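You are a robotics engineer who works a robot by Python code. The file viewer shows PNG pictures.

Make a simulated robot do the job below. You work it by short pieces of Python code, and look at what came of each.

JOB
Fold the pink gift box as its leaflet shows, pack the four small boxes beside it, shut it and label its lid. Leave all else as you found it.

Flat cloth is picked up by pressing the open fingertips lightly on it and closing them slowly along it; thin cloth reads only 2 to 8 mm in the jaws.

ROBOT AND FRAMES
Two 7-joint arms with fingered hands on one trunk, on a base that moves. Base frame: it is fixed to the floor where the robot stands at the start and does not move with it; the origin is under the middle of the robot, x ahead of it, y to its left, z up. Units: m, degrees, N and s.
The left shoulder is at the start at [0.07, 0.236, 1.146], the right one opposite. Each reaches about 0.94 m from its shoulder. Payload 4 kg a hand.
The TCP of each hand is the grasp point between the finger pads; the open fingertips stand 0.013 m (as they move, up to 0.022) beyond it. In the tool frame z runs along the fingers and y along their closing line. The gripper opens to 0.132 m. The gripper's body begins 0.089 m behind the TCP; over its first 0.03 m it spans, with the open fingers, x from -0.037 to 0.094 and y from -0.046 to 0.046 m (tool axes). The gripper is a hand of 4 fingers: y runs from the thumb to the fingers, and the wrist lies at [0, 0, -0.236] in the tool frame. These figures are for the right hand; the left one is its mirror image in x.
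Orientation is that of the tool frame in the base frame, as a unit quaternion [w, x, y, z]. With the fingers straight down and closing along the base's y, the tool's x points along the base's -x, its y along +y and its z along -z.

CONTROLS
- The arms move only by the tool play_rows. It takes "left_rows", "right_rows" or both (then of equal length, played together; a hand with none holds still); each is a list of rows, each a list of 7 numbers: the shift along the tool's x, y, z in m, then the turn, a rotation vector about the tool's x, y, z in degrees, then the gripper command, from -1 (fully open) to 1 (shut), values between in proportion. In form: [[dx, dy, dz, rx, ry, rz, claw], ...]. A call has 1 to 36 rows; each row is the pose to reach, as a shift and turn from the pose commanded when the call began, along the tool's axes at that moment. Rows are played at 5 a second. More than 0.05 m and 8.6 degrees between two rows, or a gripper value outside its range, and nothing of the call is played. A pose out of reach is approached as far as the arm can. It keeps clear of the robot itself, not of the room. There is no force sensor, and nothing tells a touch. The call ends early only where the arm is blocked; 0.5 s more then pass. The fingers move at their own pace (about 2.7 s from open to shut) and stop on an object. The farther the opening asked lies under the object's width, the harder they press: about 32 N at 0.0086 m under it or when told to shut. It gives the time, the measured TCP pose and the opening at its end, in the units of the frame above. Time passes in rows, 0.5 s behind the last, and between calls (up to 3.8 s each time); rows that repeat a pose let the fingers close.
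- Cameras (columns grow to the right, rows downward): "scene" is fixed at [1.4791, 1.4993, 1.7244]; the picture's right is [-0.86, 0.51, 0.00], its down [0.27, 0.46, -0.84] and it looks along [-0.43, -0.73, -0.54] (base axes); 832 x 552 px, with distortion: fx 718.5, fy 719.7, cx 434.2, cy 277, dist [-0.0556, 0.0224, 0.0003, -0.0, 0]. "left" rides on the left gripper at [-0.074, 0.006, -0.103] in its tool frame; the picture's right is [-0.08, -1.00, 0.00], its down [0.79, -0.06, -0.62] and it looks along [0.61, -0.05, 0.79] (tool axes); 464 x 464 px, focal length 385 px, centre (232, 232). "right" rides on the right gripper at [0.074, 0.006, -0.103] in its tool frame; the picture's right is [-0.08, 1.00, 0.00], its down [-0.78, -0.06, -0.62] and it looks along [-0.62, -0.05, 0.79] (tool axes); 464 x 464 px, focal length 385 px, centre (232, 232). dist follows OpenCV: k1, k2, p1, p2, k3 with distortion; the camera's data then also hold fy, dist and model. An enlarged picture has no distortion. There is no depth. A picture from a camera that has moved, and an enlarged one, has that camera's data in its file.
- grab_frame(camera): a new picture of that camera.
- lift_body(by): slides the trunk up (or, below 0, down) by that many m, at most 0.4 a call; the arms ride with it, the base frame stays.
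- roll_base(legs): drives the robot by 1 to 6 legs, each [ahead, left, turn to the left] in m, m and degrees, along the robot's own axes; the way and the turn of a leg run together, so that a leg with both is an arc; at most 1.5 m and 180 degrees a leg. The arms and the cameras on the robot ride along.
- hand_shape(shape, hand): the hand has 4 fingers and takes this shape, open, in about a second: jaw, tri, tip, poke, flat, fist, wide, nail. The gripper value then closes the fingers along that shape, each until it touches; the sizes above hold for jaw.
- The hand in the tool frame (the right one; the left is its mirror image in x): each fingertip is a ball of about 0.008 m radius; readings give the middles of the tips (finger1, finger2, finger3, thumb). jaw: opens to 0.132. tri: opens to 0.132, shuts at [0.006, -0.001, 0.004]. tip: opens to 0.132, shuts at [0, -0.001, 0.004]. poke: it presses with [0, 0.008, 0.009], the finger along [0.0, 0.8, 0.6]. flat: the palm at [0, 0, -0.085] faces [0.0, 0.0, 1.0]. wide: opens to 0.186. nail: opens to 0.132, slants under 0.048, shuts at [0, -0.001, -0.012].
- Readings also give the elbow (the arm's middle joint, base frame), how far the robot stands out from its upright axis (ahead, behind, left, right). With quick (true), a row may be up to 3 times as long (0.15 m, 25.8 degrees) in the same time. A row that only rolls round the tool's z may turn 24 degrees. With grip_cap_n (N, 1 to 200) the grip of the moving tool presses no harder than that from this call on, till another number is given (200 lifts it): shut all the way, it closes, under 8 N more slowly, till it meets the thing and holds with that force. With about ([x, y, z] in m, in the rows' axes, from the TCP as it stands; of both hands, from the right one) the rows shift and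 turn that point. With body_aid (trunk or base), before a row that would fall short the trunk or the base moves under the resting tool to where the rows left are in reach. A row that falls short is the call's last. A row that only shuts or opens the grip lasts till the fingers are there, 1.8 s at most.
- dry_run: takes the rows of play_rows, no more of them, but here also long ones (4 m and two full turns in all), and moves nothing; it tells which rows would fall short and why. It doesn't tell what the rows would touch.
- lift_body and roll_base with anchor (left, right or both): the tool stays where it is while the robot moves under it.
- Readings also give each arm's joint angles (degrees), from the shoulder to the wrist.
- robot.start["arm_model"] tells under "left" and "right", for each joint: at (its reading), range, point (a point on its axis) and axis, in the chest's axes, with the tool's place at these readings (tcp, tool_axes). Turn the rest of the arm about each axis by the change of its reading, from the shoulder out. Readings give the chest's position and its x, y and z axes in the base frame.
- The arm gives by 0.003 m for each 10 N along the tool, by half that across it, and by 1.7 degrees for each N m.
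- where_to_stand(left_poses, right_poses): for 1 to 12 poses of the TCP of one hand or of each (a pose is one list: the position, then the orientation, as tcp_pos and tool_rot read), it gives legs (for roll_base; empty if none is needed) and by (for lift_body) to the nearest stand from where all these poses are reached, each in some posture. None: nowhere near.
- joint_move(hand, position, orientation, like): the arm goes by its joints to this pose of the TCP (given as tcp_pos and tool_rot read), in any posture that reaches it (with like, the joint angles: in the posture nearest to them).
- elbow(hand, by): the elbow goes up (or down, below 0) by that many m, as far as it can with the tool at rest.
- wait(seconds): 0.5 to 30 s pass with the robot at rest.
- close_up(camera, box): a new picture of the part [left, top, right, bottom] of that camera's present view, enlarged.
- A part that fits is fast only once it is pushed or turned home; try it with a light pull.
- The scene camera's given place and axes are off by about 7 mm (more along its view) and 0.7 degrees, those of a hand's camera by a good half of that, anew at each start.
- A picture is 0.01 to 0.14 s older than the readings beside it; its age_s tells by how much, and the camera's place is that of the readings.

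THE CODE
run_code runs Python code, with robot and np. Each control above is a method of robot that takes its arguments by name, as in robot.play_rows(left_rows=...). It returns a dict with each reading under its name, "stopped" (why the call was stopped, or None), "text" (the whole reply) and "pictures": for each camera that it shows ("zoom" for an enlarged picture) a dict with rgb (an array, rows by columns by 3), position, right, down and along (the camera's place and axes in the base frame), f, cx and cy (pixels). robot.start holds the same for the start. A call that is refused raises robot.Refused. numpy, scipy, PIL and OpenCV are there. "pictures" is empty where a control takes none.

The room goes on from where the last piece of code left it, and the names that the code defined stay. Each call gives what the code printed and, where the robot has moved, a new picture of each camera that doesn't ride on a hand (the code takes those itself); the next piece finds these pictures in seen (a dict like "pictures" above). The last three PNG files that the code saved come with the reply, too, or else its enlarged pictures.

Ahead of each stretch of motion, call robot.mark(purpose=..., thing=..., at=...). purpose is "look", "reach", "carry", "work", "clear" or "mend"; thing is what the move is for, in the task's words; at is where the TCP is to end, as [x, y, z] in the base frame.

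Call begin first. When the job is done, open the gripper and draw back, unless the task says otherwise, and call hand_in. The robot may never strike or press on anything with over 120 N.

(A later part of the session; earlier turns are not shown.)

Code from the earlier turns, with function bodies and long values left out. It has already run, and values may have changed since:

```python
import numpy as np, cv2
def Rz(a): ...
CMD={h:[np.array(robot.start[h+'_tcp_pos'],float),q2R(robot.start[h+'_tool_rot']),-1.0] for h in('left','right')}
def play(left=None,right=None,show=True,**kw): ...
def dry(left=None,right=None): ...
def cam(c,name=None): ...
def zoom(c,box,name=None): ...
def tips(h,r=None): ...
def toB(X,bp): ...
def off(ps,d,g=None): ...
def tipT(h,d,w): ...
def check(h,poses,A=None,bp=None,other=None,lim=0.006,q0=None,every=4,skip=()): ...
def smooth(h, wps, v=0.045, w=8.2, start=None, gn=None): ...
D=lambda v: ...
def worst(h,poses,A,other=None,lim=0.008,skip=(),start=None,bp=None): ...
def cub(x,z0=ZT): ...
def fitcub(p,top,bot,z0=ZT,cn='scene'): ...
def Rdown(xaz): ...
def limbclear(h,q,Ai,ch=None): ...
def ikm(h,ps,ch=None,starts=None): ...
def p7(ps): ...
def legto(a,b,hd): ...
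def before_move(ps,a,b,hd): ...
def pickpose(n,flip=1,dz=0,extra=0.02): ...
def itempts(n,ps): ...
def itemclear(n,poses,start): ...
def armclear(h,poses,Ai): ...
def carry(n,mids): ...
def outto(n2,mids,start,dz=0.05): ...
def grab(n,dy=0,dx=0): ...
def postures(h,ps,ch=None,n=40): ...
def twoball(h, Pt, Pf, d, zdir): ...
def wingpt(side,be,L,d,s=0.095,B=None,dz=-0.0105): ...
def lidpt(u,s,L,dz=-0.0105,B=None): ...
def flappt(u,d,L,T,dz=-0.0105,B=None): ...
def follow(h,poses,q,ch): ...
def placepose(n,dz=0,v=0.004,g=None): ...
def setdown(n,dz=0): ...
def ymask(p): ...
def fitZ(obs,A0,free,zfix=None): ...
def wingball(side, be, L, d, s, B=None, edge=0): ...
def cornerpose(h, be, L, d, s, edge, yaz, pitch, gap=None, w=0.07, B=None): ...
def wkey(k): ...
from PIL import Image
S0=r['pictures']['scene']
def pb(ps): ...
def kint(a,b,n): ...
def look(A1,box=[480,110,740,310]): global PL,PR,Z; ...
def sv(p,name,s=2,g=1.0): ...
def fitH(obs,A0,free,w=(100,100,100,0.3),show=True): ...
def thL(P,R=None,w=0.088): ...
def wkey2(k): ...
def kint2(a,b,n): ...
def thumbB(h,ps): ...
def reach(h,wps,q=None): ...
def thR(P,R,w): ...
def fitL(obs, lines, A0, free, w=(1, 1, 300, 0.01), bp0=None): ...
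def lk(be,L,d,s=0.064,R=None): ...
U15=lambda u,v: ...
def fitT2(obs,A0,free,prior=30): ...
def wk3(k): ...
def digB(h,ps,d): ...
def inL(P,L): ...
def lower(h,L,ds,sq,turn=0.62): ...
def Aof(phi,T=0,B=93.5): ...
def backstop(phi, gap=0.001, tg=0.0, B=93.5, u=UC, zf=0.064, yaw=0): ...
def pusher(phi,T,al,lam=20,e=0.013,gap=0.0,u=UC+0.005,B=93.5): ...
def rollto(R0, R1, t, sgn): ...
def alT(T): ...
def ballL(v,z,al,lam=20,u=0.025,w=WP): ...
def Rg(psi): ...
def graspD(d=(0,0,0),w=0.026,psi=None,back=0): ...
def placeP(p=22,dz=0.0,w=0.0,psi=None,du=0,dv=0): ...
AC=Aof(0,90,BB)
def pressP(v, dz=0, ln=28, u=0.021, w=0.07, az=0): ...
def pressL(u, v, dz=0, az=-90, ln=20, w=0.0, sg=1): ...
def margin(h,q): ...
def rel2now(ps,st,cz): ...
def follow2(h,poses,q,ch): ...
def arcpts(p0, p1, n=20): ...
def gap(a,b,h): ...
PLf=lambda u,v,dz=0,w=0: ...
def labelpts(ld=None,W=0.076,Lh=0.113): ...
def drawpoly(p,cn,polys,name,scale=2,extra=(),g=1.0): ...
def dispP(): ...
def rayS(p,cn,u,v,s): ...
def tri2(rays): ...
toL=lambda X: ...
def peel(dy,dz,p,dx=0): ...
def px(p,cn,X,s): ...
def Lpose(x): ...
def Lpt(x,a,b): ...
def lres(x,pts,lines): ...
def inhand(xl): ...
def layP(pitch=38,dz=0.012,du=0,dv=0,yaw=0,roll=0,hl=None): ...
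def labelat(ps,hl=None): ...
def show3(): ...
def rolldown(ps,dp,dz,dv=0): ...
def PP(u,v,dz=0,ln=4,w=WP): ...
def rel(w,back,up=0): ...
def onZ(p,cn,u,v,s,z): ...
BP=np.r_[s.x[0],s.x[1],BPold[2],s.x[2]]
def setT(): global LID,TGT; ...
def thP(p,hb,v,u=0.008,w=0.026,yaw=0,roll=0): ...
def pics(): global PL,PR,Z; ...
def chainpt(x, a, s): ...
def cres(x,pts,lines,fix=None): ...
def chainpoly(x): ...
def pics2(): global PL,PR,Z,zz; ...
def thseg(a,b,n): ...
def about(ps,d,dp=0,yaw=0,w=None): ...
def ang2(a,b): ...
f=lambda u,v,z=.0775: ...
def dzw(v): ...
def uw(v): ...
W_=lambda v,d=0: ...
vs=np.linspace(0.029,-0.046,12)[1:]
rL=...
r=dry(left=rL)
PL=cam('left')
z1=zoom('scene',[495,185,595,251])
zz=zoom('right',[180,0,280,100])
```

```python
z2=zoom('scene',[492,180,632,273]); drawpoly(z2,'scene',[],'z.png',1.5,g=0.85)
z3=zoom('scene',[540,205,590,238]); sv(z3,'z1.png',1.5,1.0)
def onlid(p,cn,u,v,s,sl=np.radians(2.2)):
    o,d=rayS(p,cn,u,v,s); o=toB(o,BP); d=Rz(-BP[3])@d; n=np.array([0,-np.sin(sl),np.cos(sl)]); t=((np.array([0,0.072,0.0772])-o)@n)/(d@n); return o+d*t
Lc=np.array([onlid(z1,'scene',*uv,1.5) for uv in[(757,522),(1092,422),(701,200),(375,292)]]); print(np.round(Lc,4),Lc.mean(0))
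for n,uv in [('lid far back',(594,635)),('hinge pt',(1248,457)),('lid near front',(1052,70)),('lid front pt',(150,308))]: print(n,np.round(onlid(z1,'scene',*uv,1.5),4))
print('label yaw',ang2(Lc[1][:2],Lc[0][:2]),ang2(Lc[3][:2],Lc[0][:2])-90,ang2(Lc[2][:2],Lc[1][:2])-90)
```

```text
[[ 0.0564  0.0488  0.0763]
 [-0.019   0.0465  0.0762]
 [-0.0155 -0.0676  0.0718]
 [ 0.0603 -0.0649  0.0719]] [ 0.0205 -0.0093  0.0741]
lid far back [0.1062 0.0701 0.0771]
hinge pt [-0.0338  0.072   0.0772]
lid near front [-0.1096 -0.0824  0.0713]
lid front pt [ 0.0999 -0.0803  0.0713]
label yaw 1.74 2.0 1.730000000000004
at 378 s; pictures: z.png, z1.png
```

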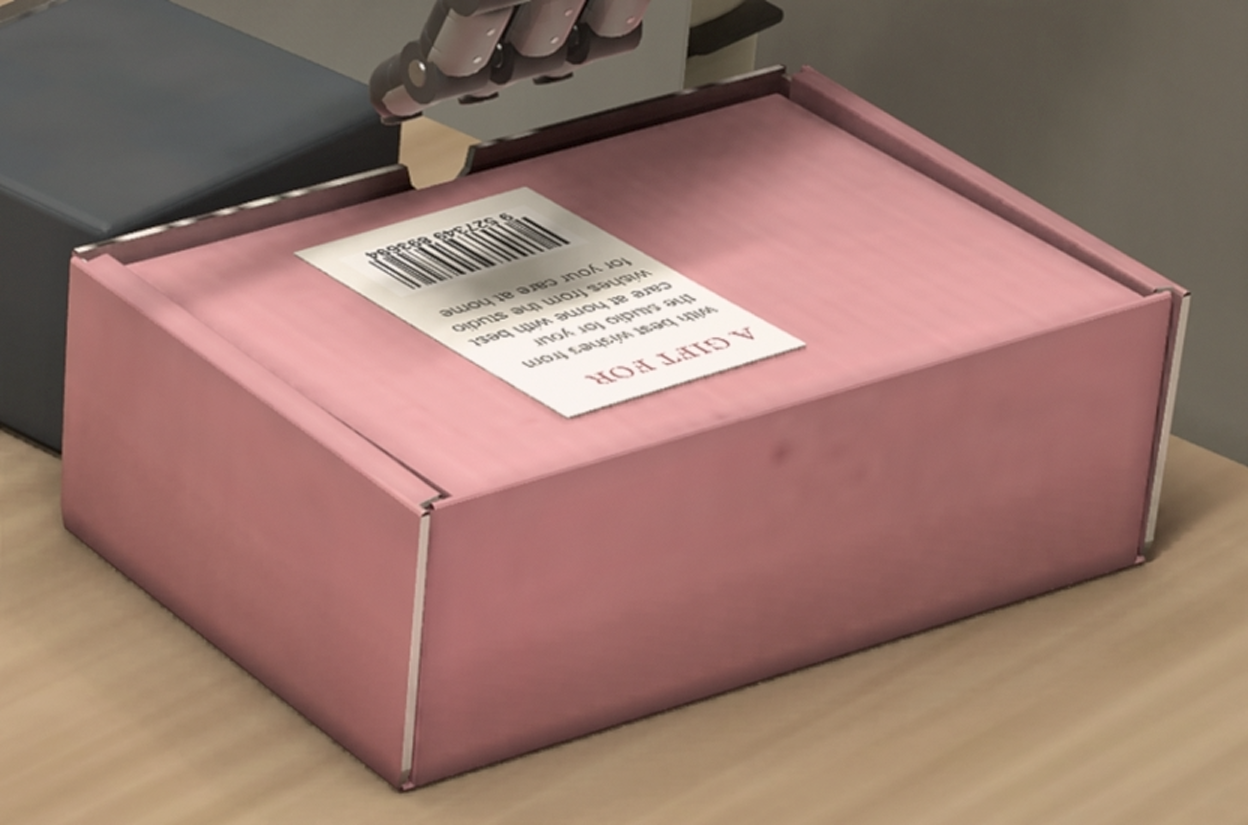

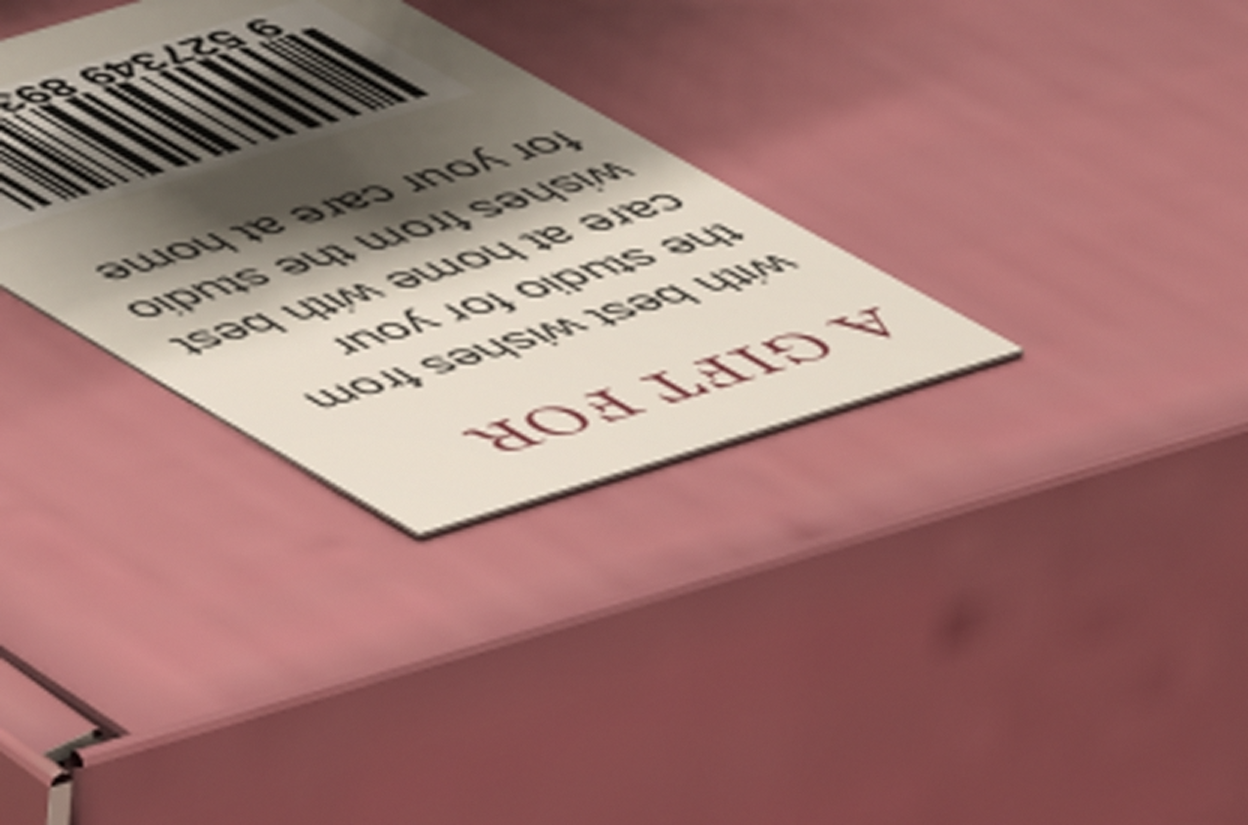

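```python
sf=lambda v:np.interp(v,[-0.045,0.045],[-0.0053,-0.0020])
Q=lambda v,d,ln=18,w=0.04:PP(uw(v)-0.0005,v,sf(v)+d,ln=ln,w=w)
rL=[Q(-0.030,0.040,14),Q(-0.044,0.020,17),Q(-0.050,0.006),Q(-0.051,-0.002),Q(-0.050,-0.0075)]+[Q(v,-0.0075) for v in np.linspace(-0.050,0.041,11)[1:]]+[Q(0.041,-0.0075)]
r=dry(left=rL); print(worst('left',rL,AC,other=tuple(CMD['right']),lim=0.012,skip=('f1tip/L','f2tip/L','f3tip/L'))); check('left',rL,{})
print(np.round(toB(rL[4][0]+rL[4][1]@tipT('left','t',0.04),BP),4),np.round(toB(rL[7][0]+rL[7][1]@tipT('left','t',0.04),BP),4))
```

```text
every row is in reach
left fingertips at the last pose, as now bent (base frame): [[0.532, 0.434, 0.972], [0.509, 0.436, 0.971], [0.486, 0.437, 0.972], [0.507, 0.385, 0.989]]
{'f1/L': (-0.0, 4.0), 'f2/L': (-0.0, 4.0), 'f3/L': (-0.0, 4.0), 'thtip/F': (9.0, 6.0), 'thtip/L': (8.0, 7.0), 'thtip/T': (8.0, 7.0)}
l 0 [ 116   -2 -118   69  -55   40 -105]  []
l 4 [ 110   -1 -117   70  -51   34 -104]  []
l 8 [ 111    4 -118   74  -51   34 -106]  []
l 12 [ 112    9 -119   78  -51   33 -107]  []
l 15 [ 113   12 -119   80  -51   33 -108]  []
[ 0.0248 -0.1044  0.0924] [ 0.0237 -0.0771  0.0932]
at 378 s; pictures: scene
```

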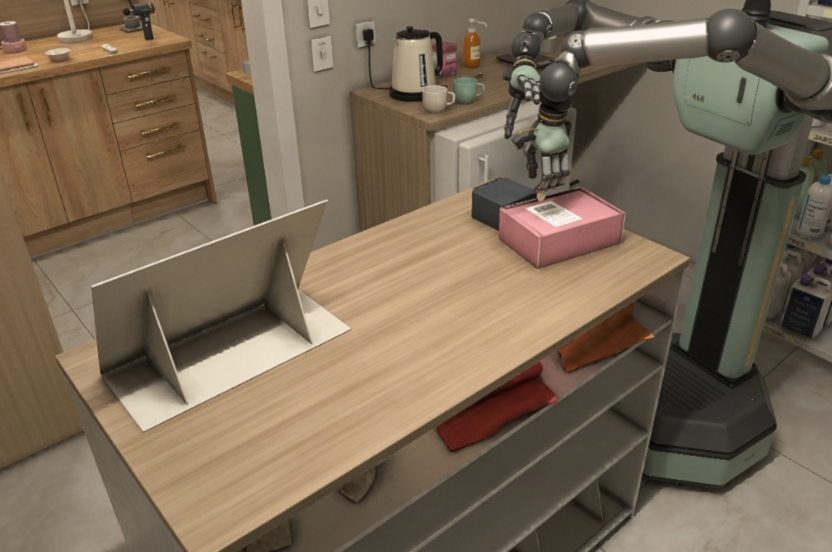

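```python
robot.mark(purpose='work',thing='label',at=[float(x) for x in rL[-1][0]])
play(left=rL[:5]); print([np.round(toB(t,BP),4) for t in tips('left')])
z2=zoom('scene',[492,180,632,273]); drawpoly(z2,'scene',[],'z.png',1.5,g=0.85); PL=cam('left'); sv(PL,'l.png',2,1.1)
```

```text
t=379.6 stopped=None
 left p=[0.5068 0.3212 0.9881] err=[0.1 1.7 6. ] 0.6deg w=0.0389 j=[111.2, -1.2, -117.3, 70.3, -51.0, 34.4, -103.3] el=[0.2989, 0.6306, 1.3458]
 right p=[0.4297 0.1495 1.1099] err=[-0.3 -0.5 -0.1] 0.2deg w=0.1251 j=[74.1, 97.9, -68.6, 127.5, -32.7, 20.1, 57.1] el=[-0.0088, -0.1687, 1.2495]
[array([ 0.0477, -0.0498,  0.0816]), array([ 0.0243, -0.0502,  0.0805]), array([ 0.0017, -0.0512,  0.0807]), array([ 0.0253, -0.1029,  0.098 ])]
at 380 s; pictures: scene, z.png, l.png
```

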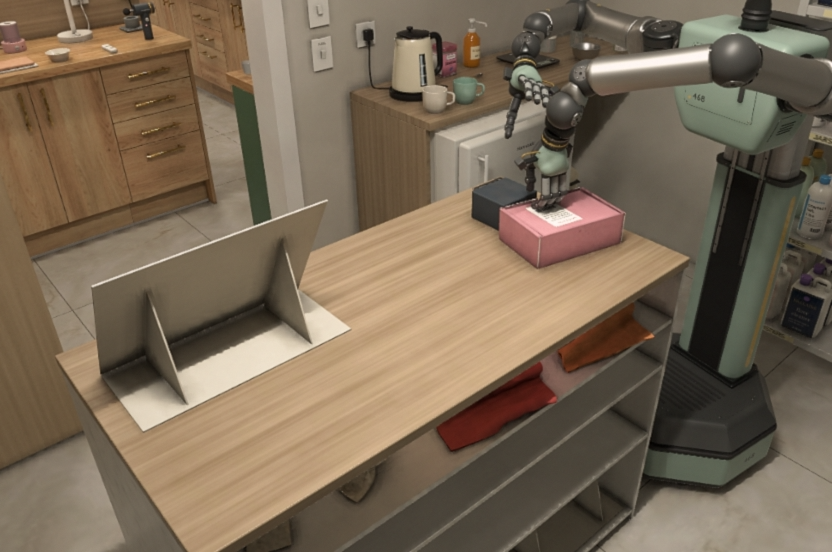

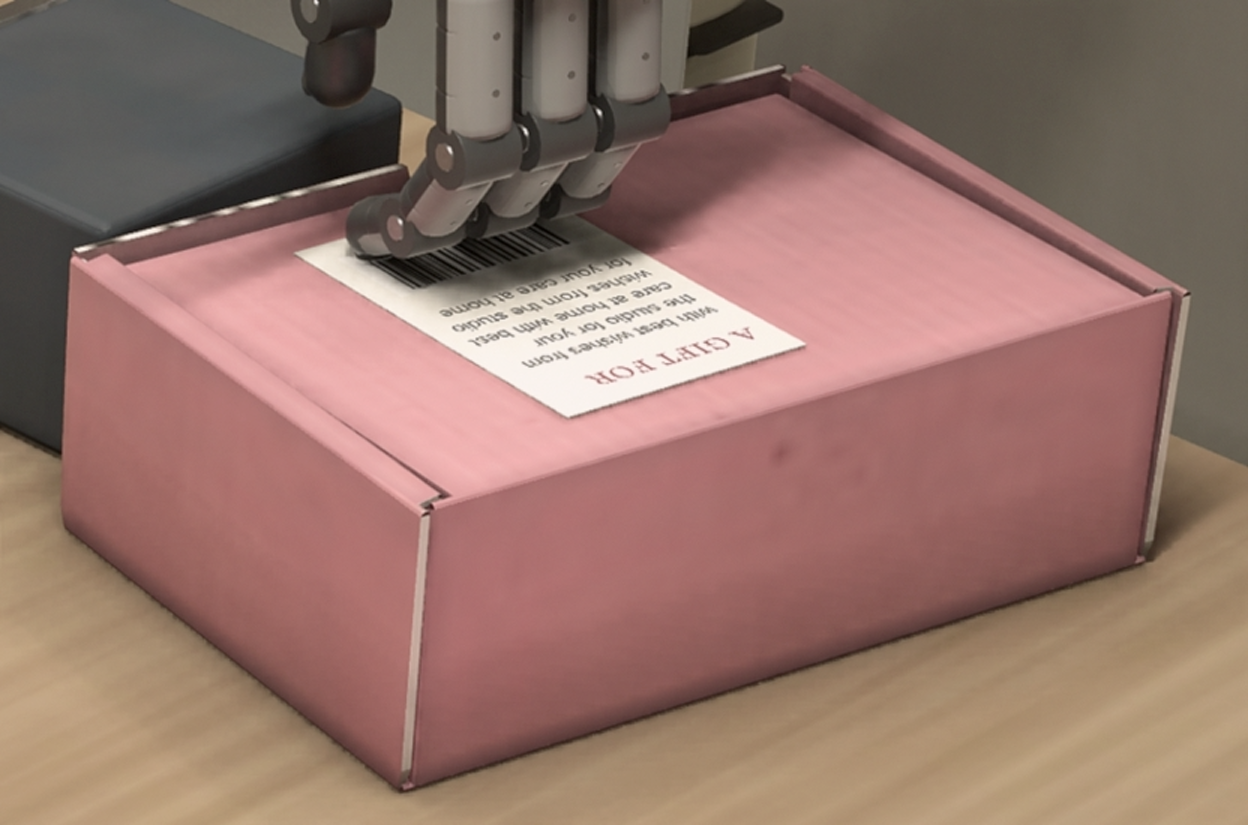

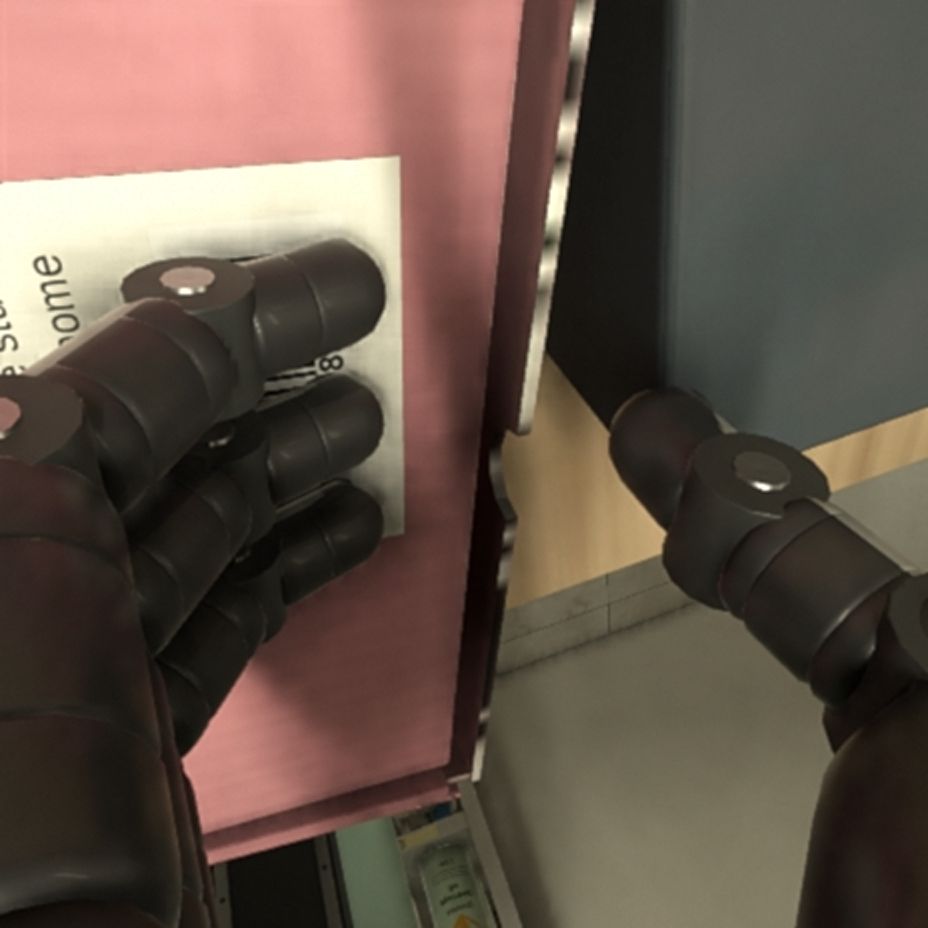

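```python
rS=[off(p,D((0.002,0,0))) for p in rL[5:]]
play(left=rS); print([np.round(toB(t,BP),4) for t in tips('left')])
z2=zoom('scene',[492,180,632,273]); drawpoly(z2,'scene',[],'z.png',1.5,g=0.85); PL=cam('left'); sv(PL,'l.png',2,1.1)
```

```text
t=382.2 stopped=None
 left p=[0.5092 0.41   0.9926] err=[-0.5 -0.5  7.3] 0.5deg w=0.0400 j=[113.3, 11.3, -119.1, 79.8, -50.5, 33.5, -108.1] el=[0.292, 0.7028, 1.3577]
 right p=[0.4297 0.1473 1.1096] err=[-0.3 -2.7 -0.4] 0.2deg w=0.1251 j=[74.1, 97.7, -68.5, 127.5, -32.8, 20.0, 57.1] el=[-0.0088, -0.1687, 1.2495]
[array([0.0452, 0.0406, 0.0842]), array([0.0238, 0.0416, 0.0842]), array([-0.0001,  0.0406,  0.0826]), array([ 0.0231, -0.0141,  0.1028])]
at 382 s; pictures: scene, z.png, l.png
```

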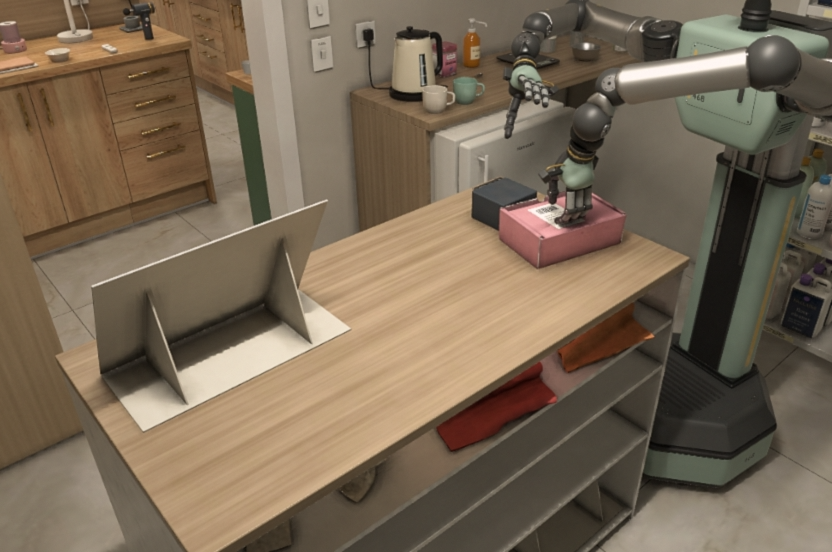

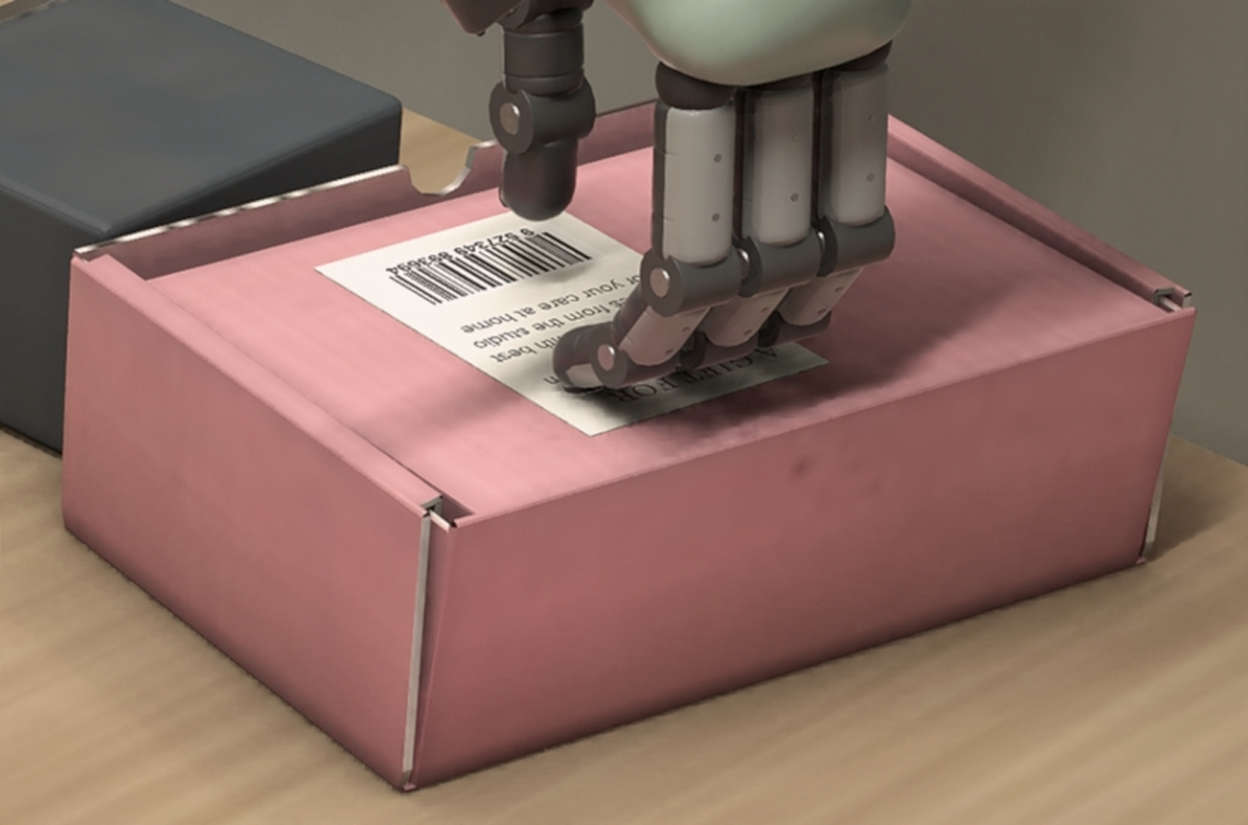

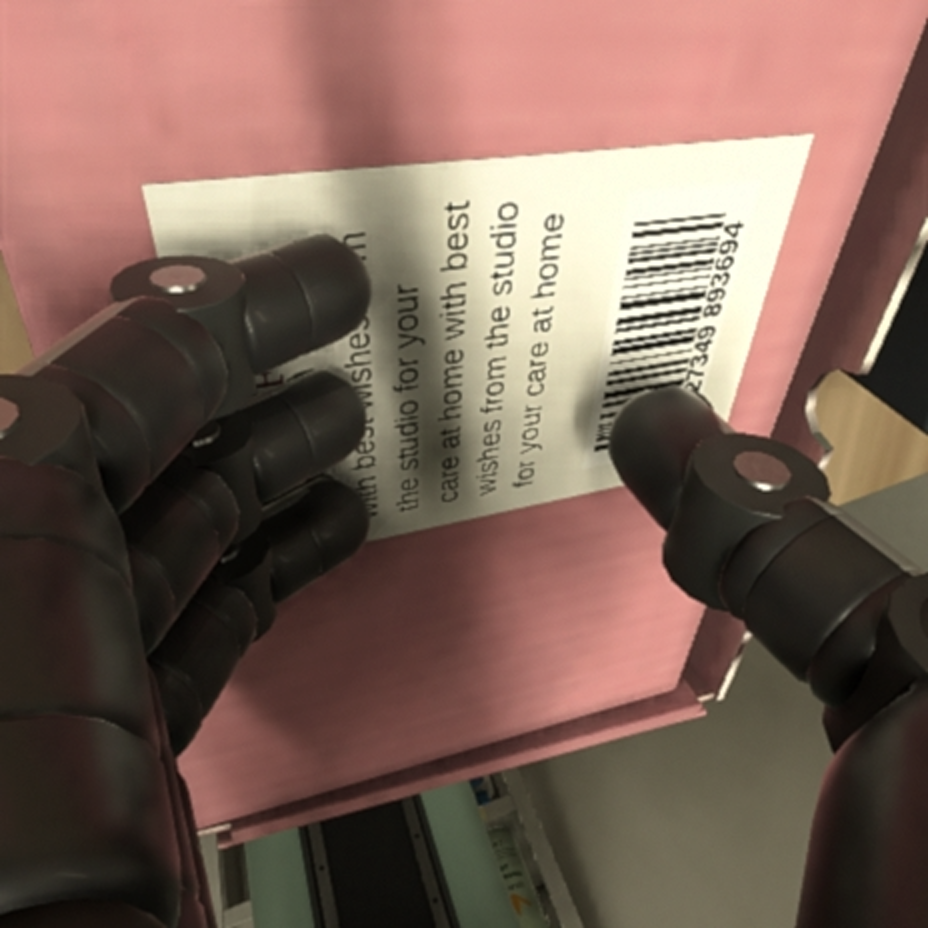

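```python
rS=[off(Q(v,-0.0075),D((0.002,0,0))) for v in (0.036,0.030,0.024,0.018)]
r=dry(left=rS); assert 'every row is in reach' in r['text']
robot.mark(purpose='mend',thing='pink gift box lid',at=[float(x) for x in rS[-1][0]])
play(left=rS); print([np.round(toB(t,BP),4) for t in tips('left')])
z2=zoom('scene',[492,180,632,273]); drawpoly(z2,'scene',[],'z.png',1.5,g=0.85); PL=cam('left'); sv(PL,'l.png',2,1.1)
```

```text
every row is in reach
left fingertips at the last pose, as now bent (base frame): [[0.534, 0.413, 0.97], [0.511, 0.415, 0.97], [0.488, 0.415, 0.97], [0.508, 0.359, 0.989]]
t=383.5 stopped=None
 left p=[0.5102 0.3948 0.9942] err=[0.8 7.3 9.8] 1.2deg w=0.0421 j=[113.2, 7.6, -119.1, 76.6, -51.9, 34.7, -107.1] el=[0.2968, 0.6798, 1.3559]
 right p=[0.4293 0.1504 1.1092] err=[-0.7  0.4 -0.8] 0.1deg w=0.1251 j=[74.0, 97.7, -68.6, 127.3, -32.8, 20.2, 57.0] el=[-0.0075, -0.173, 1.2461]
[array([0.047 , 0.0285, 0.0841]), array([0.0245, 0.0286, 0.0842]), array([0.0012, 0.029 , 0.0841]), array([ 0.0252, -0.0293,  0.1037])]
at 383 s; pictures: scene, z.png, l.png
```

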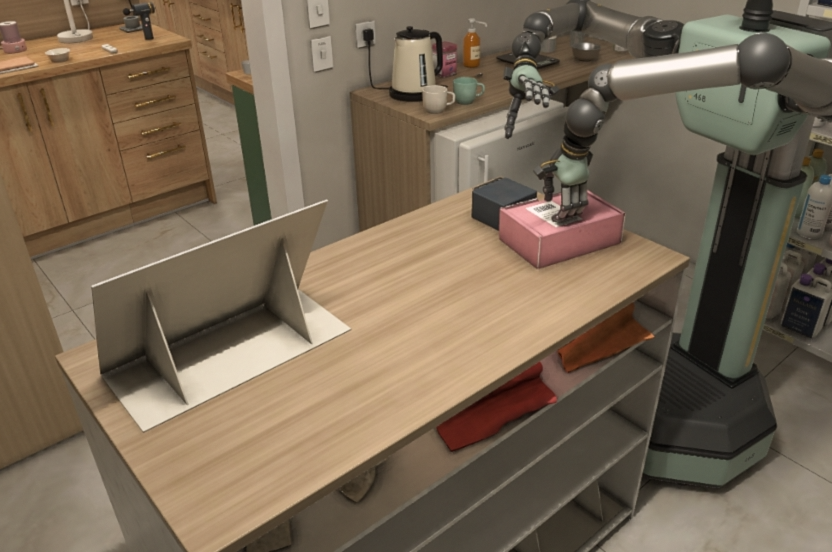

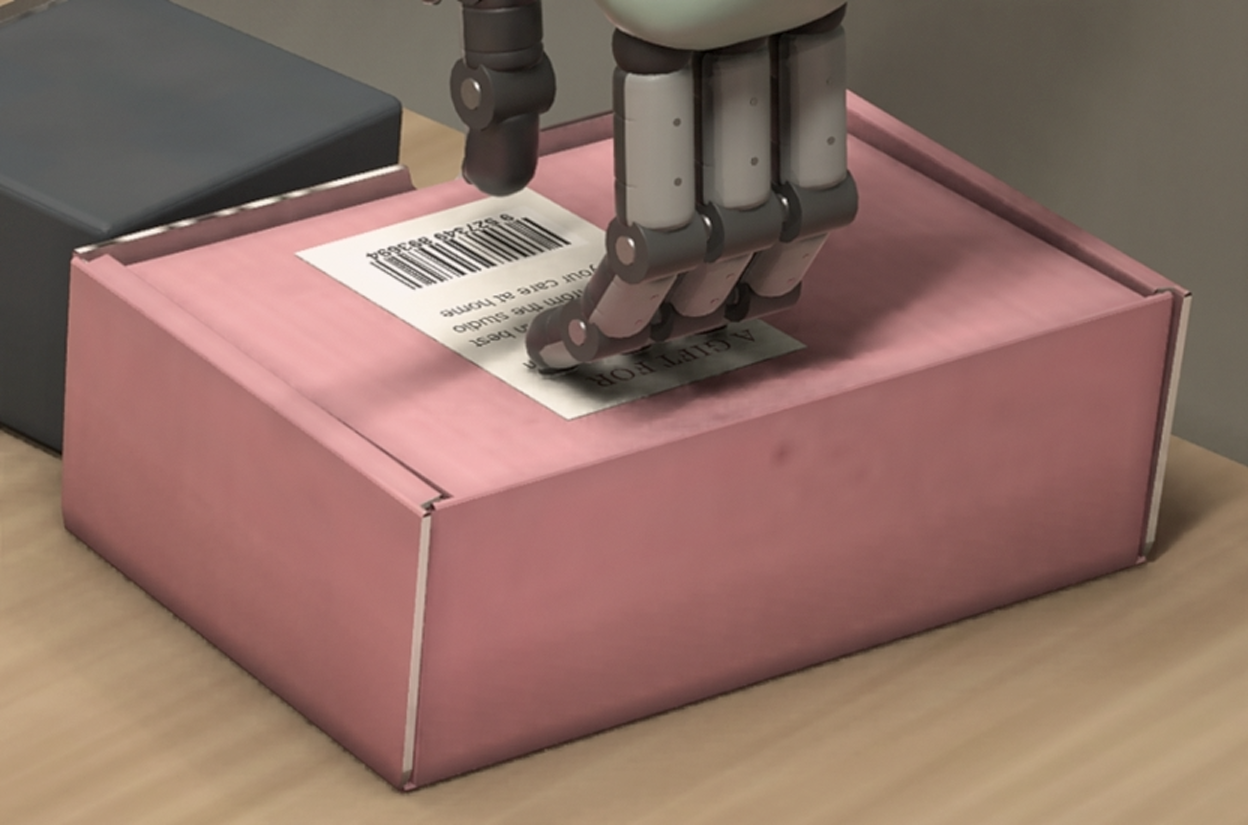

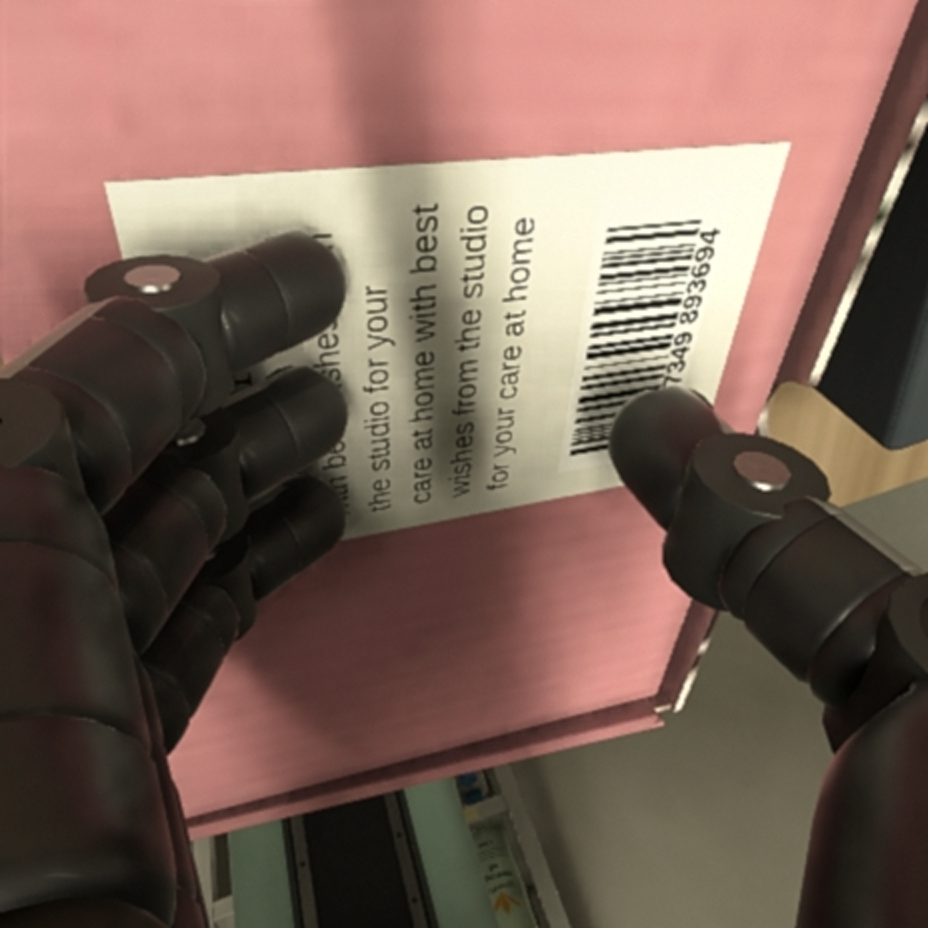

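```python
o=lambda p:off(p,D((0.002,0,0)))
first=[o(Q(0.0205,-0.003)),o(Q(0.0235,0.003)),o(Q(0.025,0.016,w=0.045))]
restL=PP(0.03,0.20,0.15,ln=20,w=0.125)
rL=first+smooth('left',[PP(0.026,0.07,0.07,ln=18,w=0.075),restL],v=0.028,start=first[-1])
r=dry(left=rL); print(worst('left',rL[2:],AC,other=tuple(CMD['right']),lim=0.01,start=rL[1])); assert 'every row is in reach' in r['text']
robot.mark(purpose='clear',thing='pink gift box',at=[float(x) for x in rL[-1][0]])
play(left=rL)
z2=zoom('scene',[492,180,632,273]); drawpoly(z2,'scene',[],'z.png',1.5,g=0.85); PL=cam('left'); sv(PL,'l.png',2,1.1)
z3=zoom('scene',[440,160,578,252]); drawpoly(z3,'scene',dispP(),'z1.png',1.5,g=0.85)
```

```text
every row is in reach
left fingertips at the last pose, as now bent (base frame): [[0.547, 0.557, 1.143], [0.524, 0.558, 1.143], [0.501, 0.56, 1.143], [0.521, 0.502, 1.166]]
{'f1tip/L': (5.0, -0.8), 'f2tip/L': (5.0, -0.8), 'f3tip/L': (5.0, -0.8)}
t=386.3 stopped=None
 left p=[0.5228 0.5292 1.1588] err=[ 0.2 -0.4 -1.5] 0.3deg w=0.0925 j=[131.3, 19.4, -125.7, 74.2, -60.9, 55.5, -123.0] el=[0.232, 0.7559, 1.4401]
 right p=[0.4301 0.149  1.1085] err=[ 0.1 -1.  -1.5] 0.2deg w=0.1251 j=[74.1, 98.0, -68.6, 127.5, -32.7, 20.3, 57.0] el=[-0.0121, -0.1693, 1.2504]
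at 387 s; pictures: scene, z.png, l.png, z1.png
```

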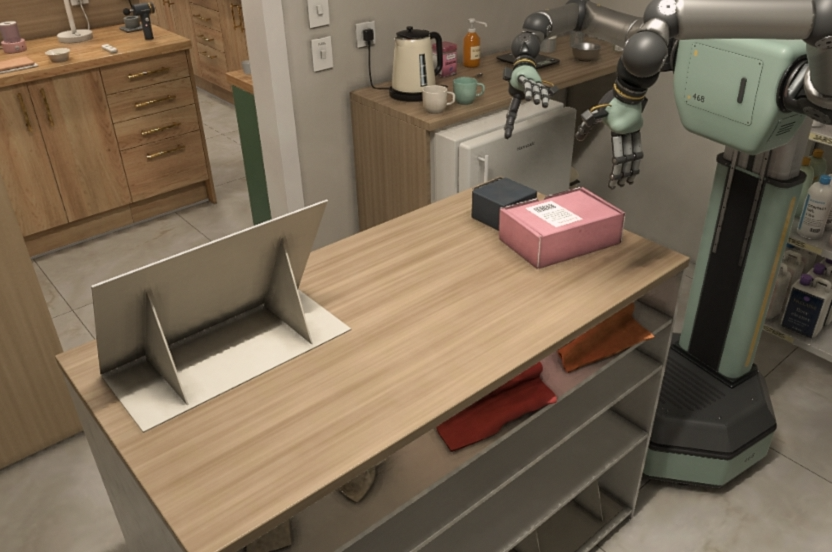

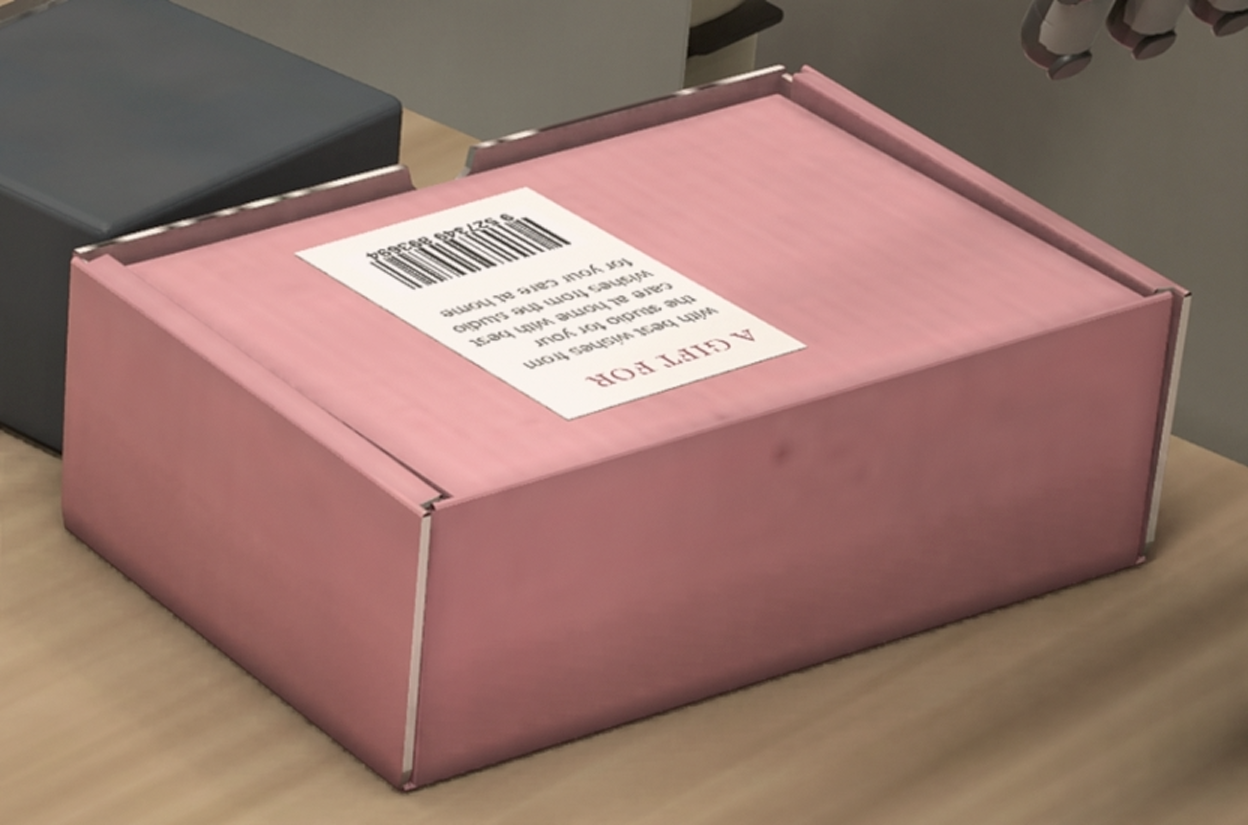

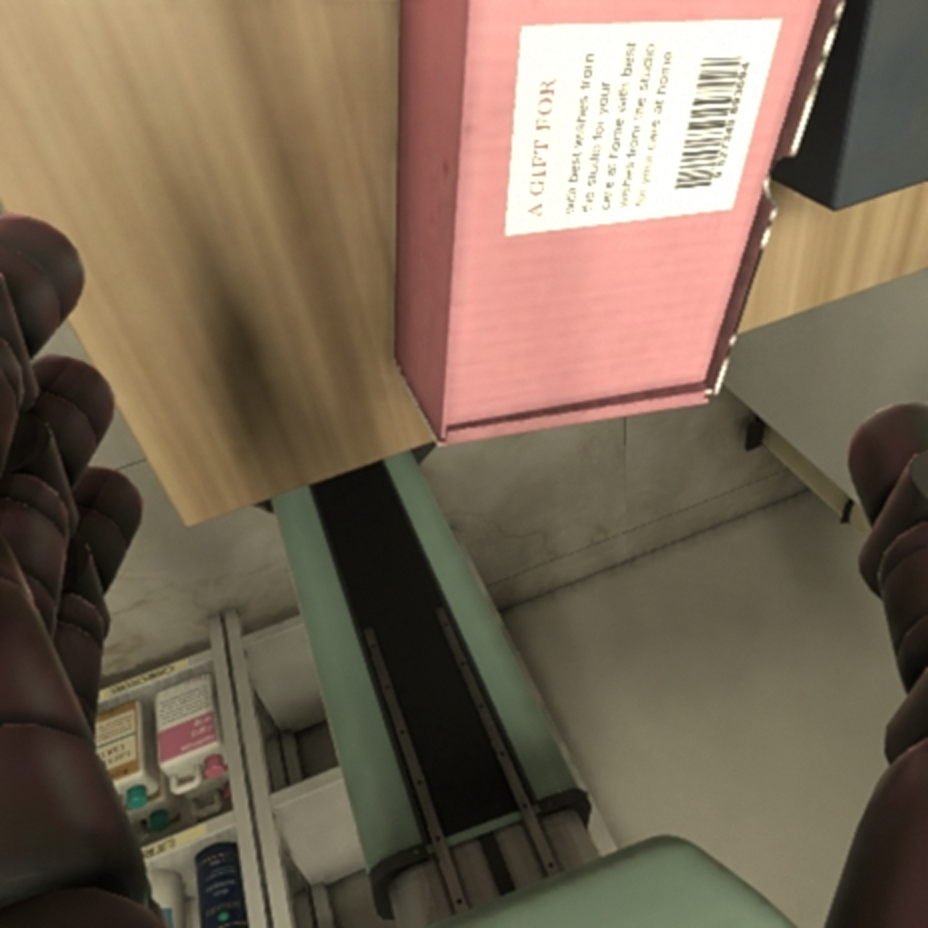

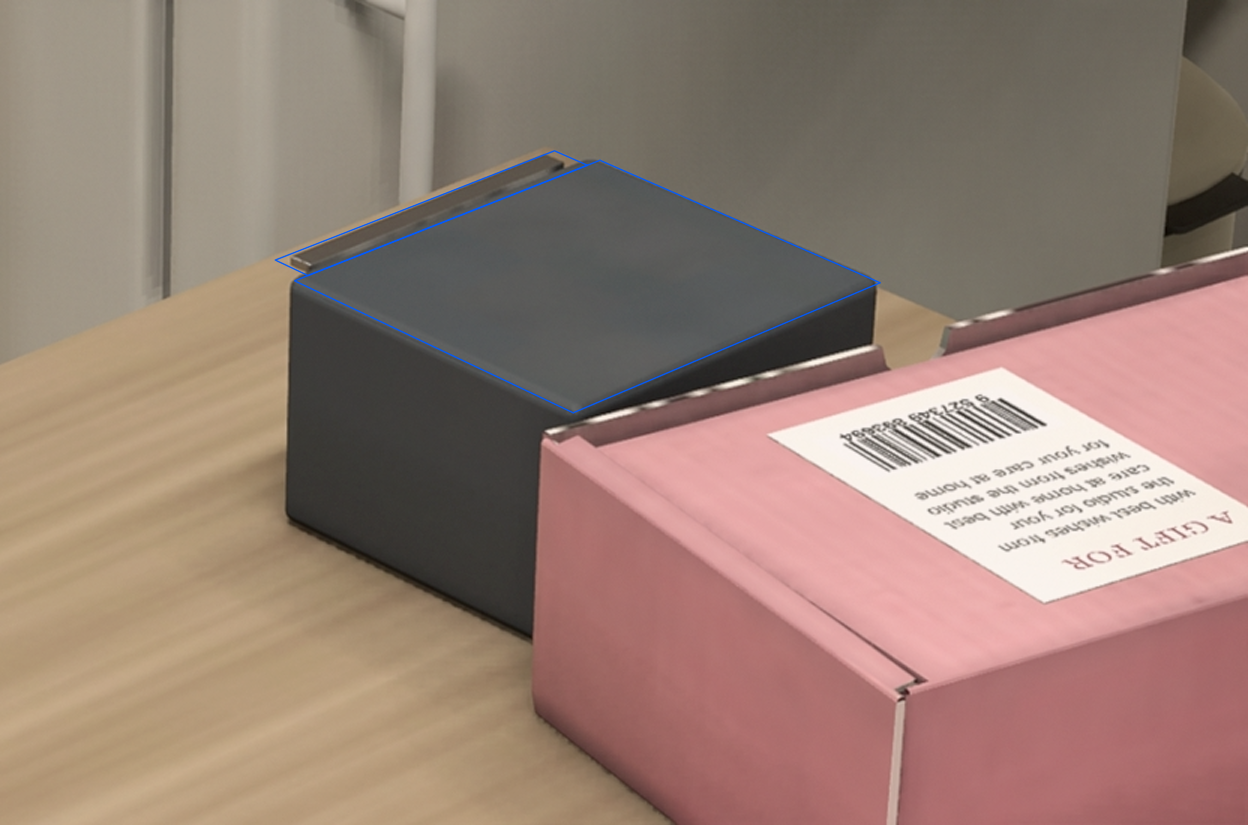

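```python
S=cam('scene'); a=np.asarray(robot.start['pictures']['scene']['rgb'] if robot.start.get('pictures') else S0['rgb']).astype(float); b=np.asarray(S['rgb']).astype(float)
b2=b*np.median(a)/np.median(b); d=cv2.GaussianBlur(abs(a-b2).max(2),(0,0),1.2)
Image.fromarray(np.vstack([np.hstack([a,b]),np.hstack([np.dstack([np.clip(d*4,0,255)]*3),np.zeros_like(a)])]).astype('uint8')).save('s.png')
z3=zoom('scene',[540,205,590,238]); sv(z3,'z1.png',1.5,1.0)
```

```text
at 387 s; pictures: s.png, z1.png
```

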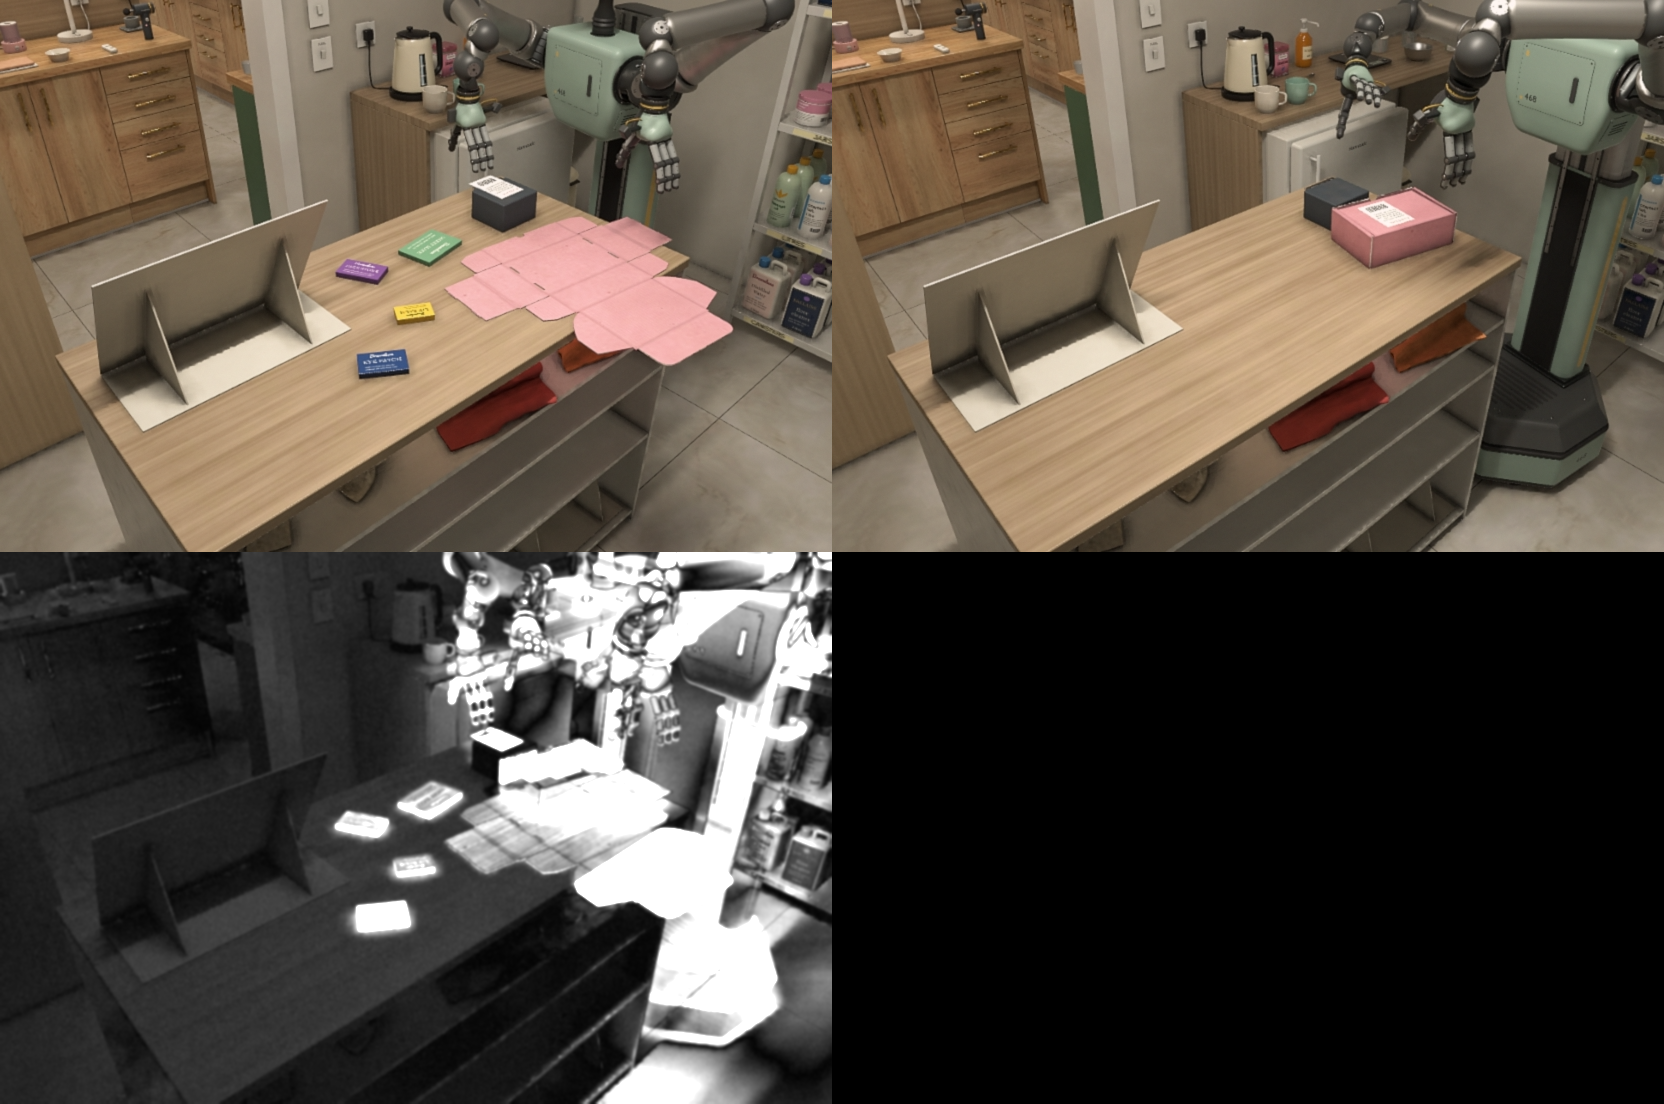

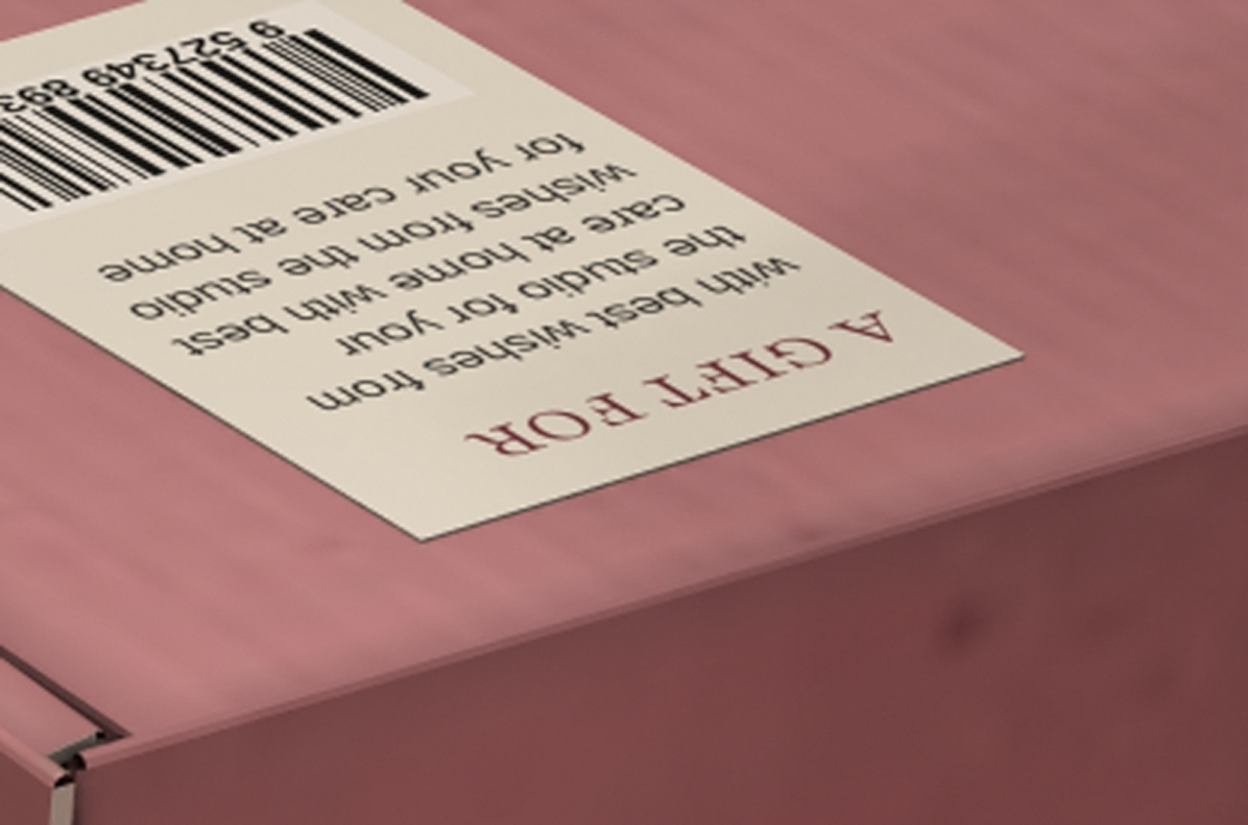

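Request:
hand_in()

```text
Handed in.
```

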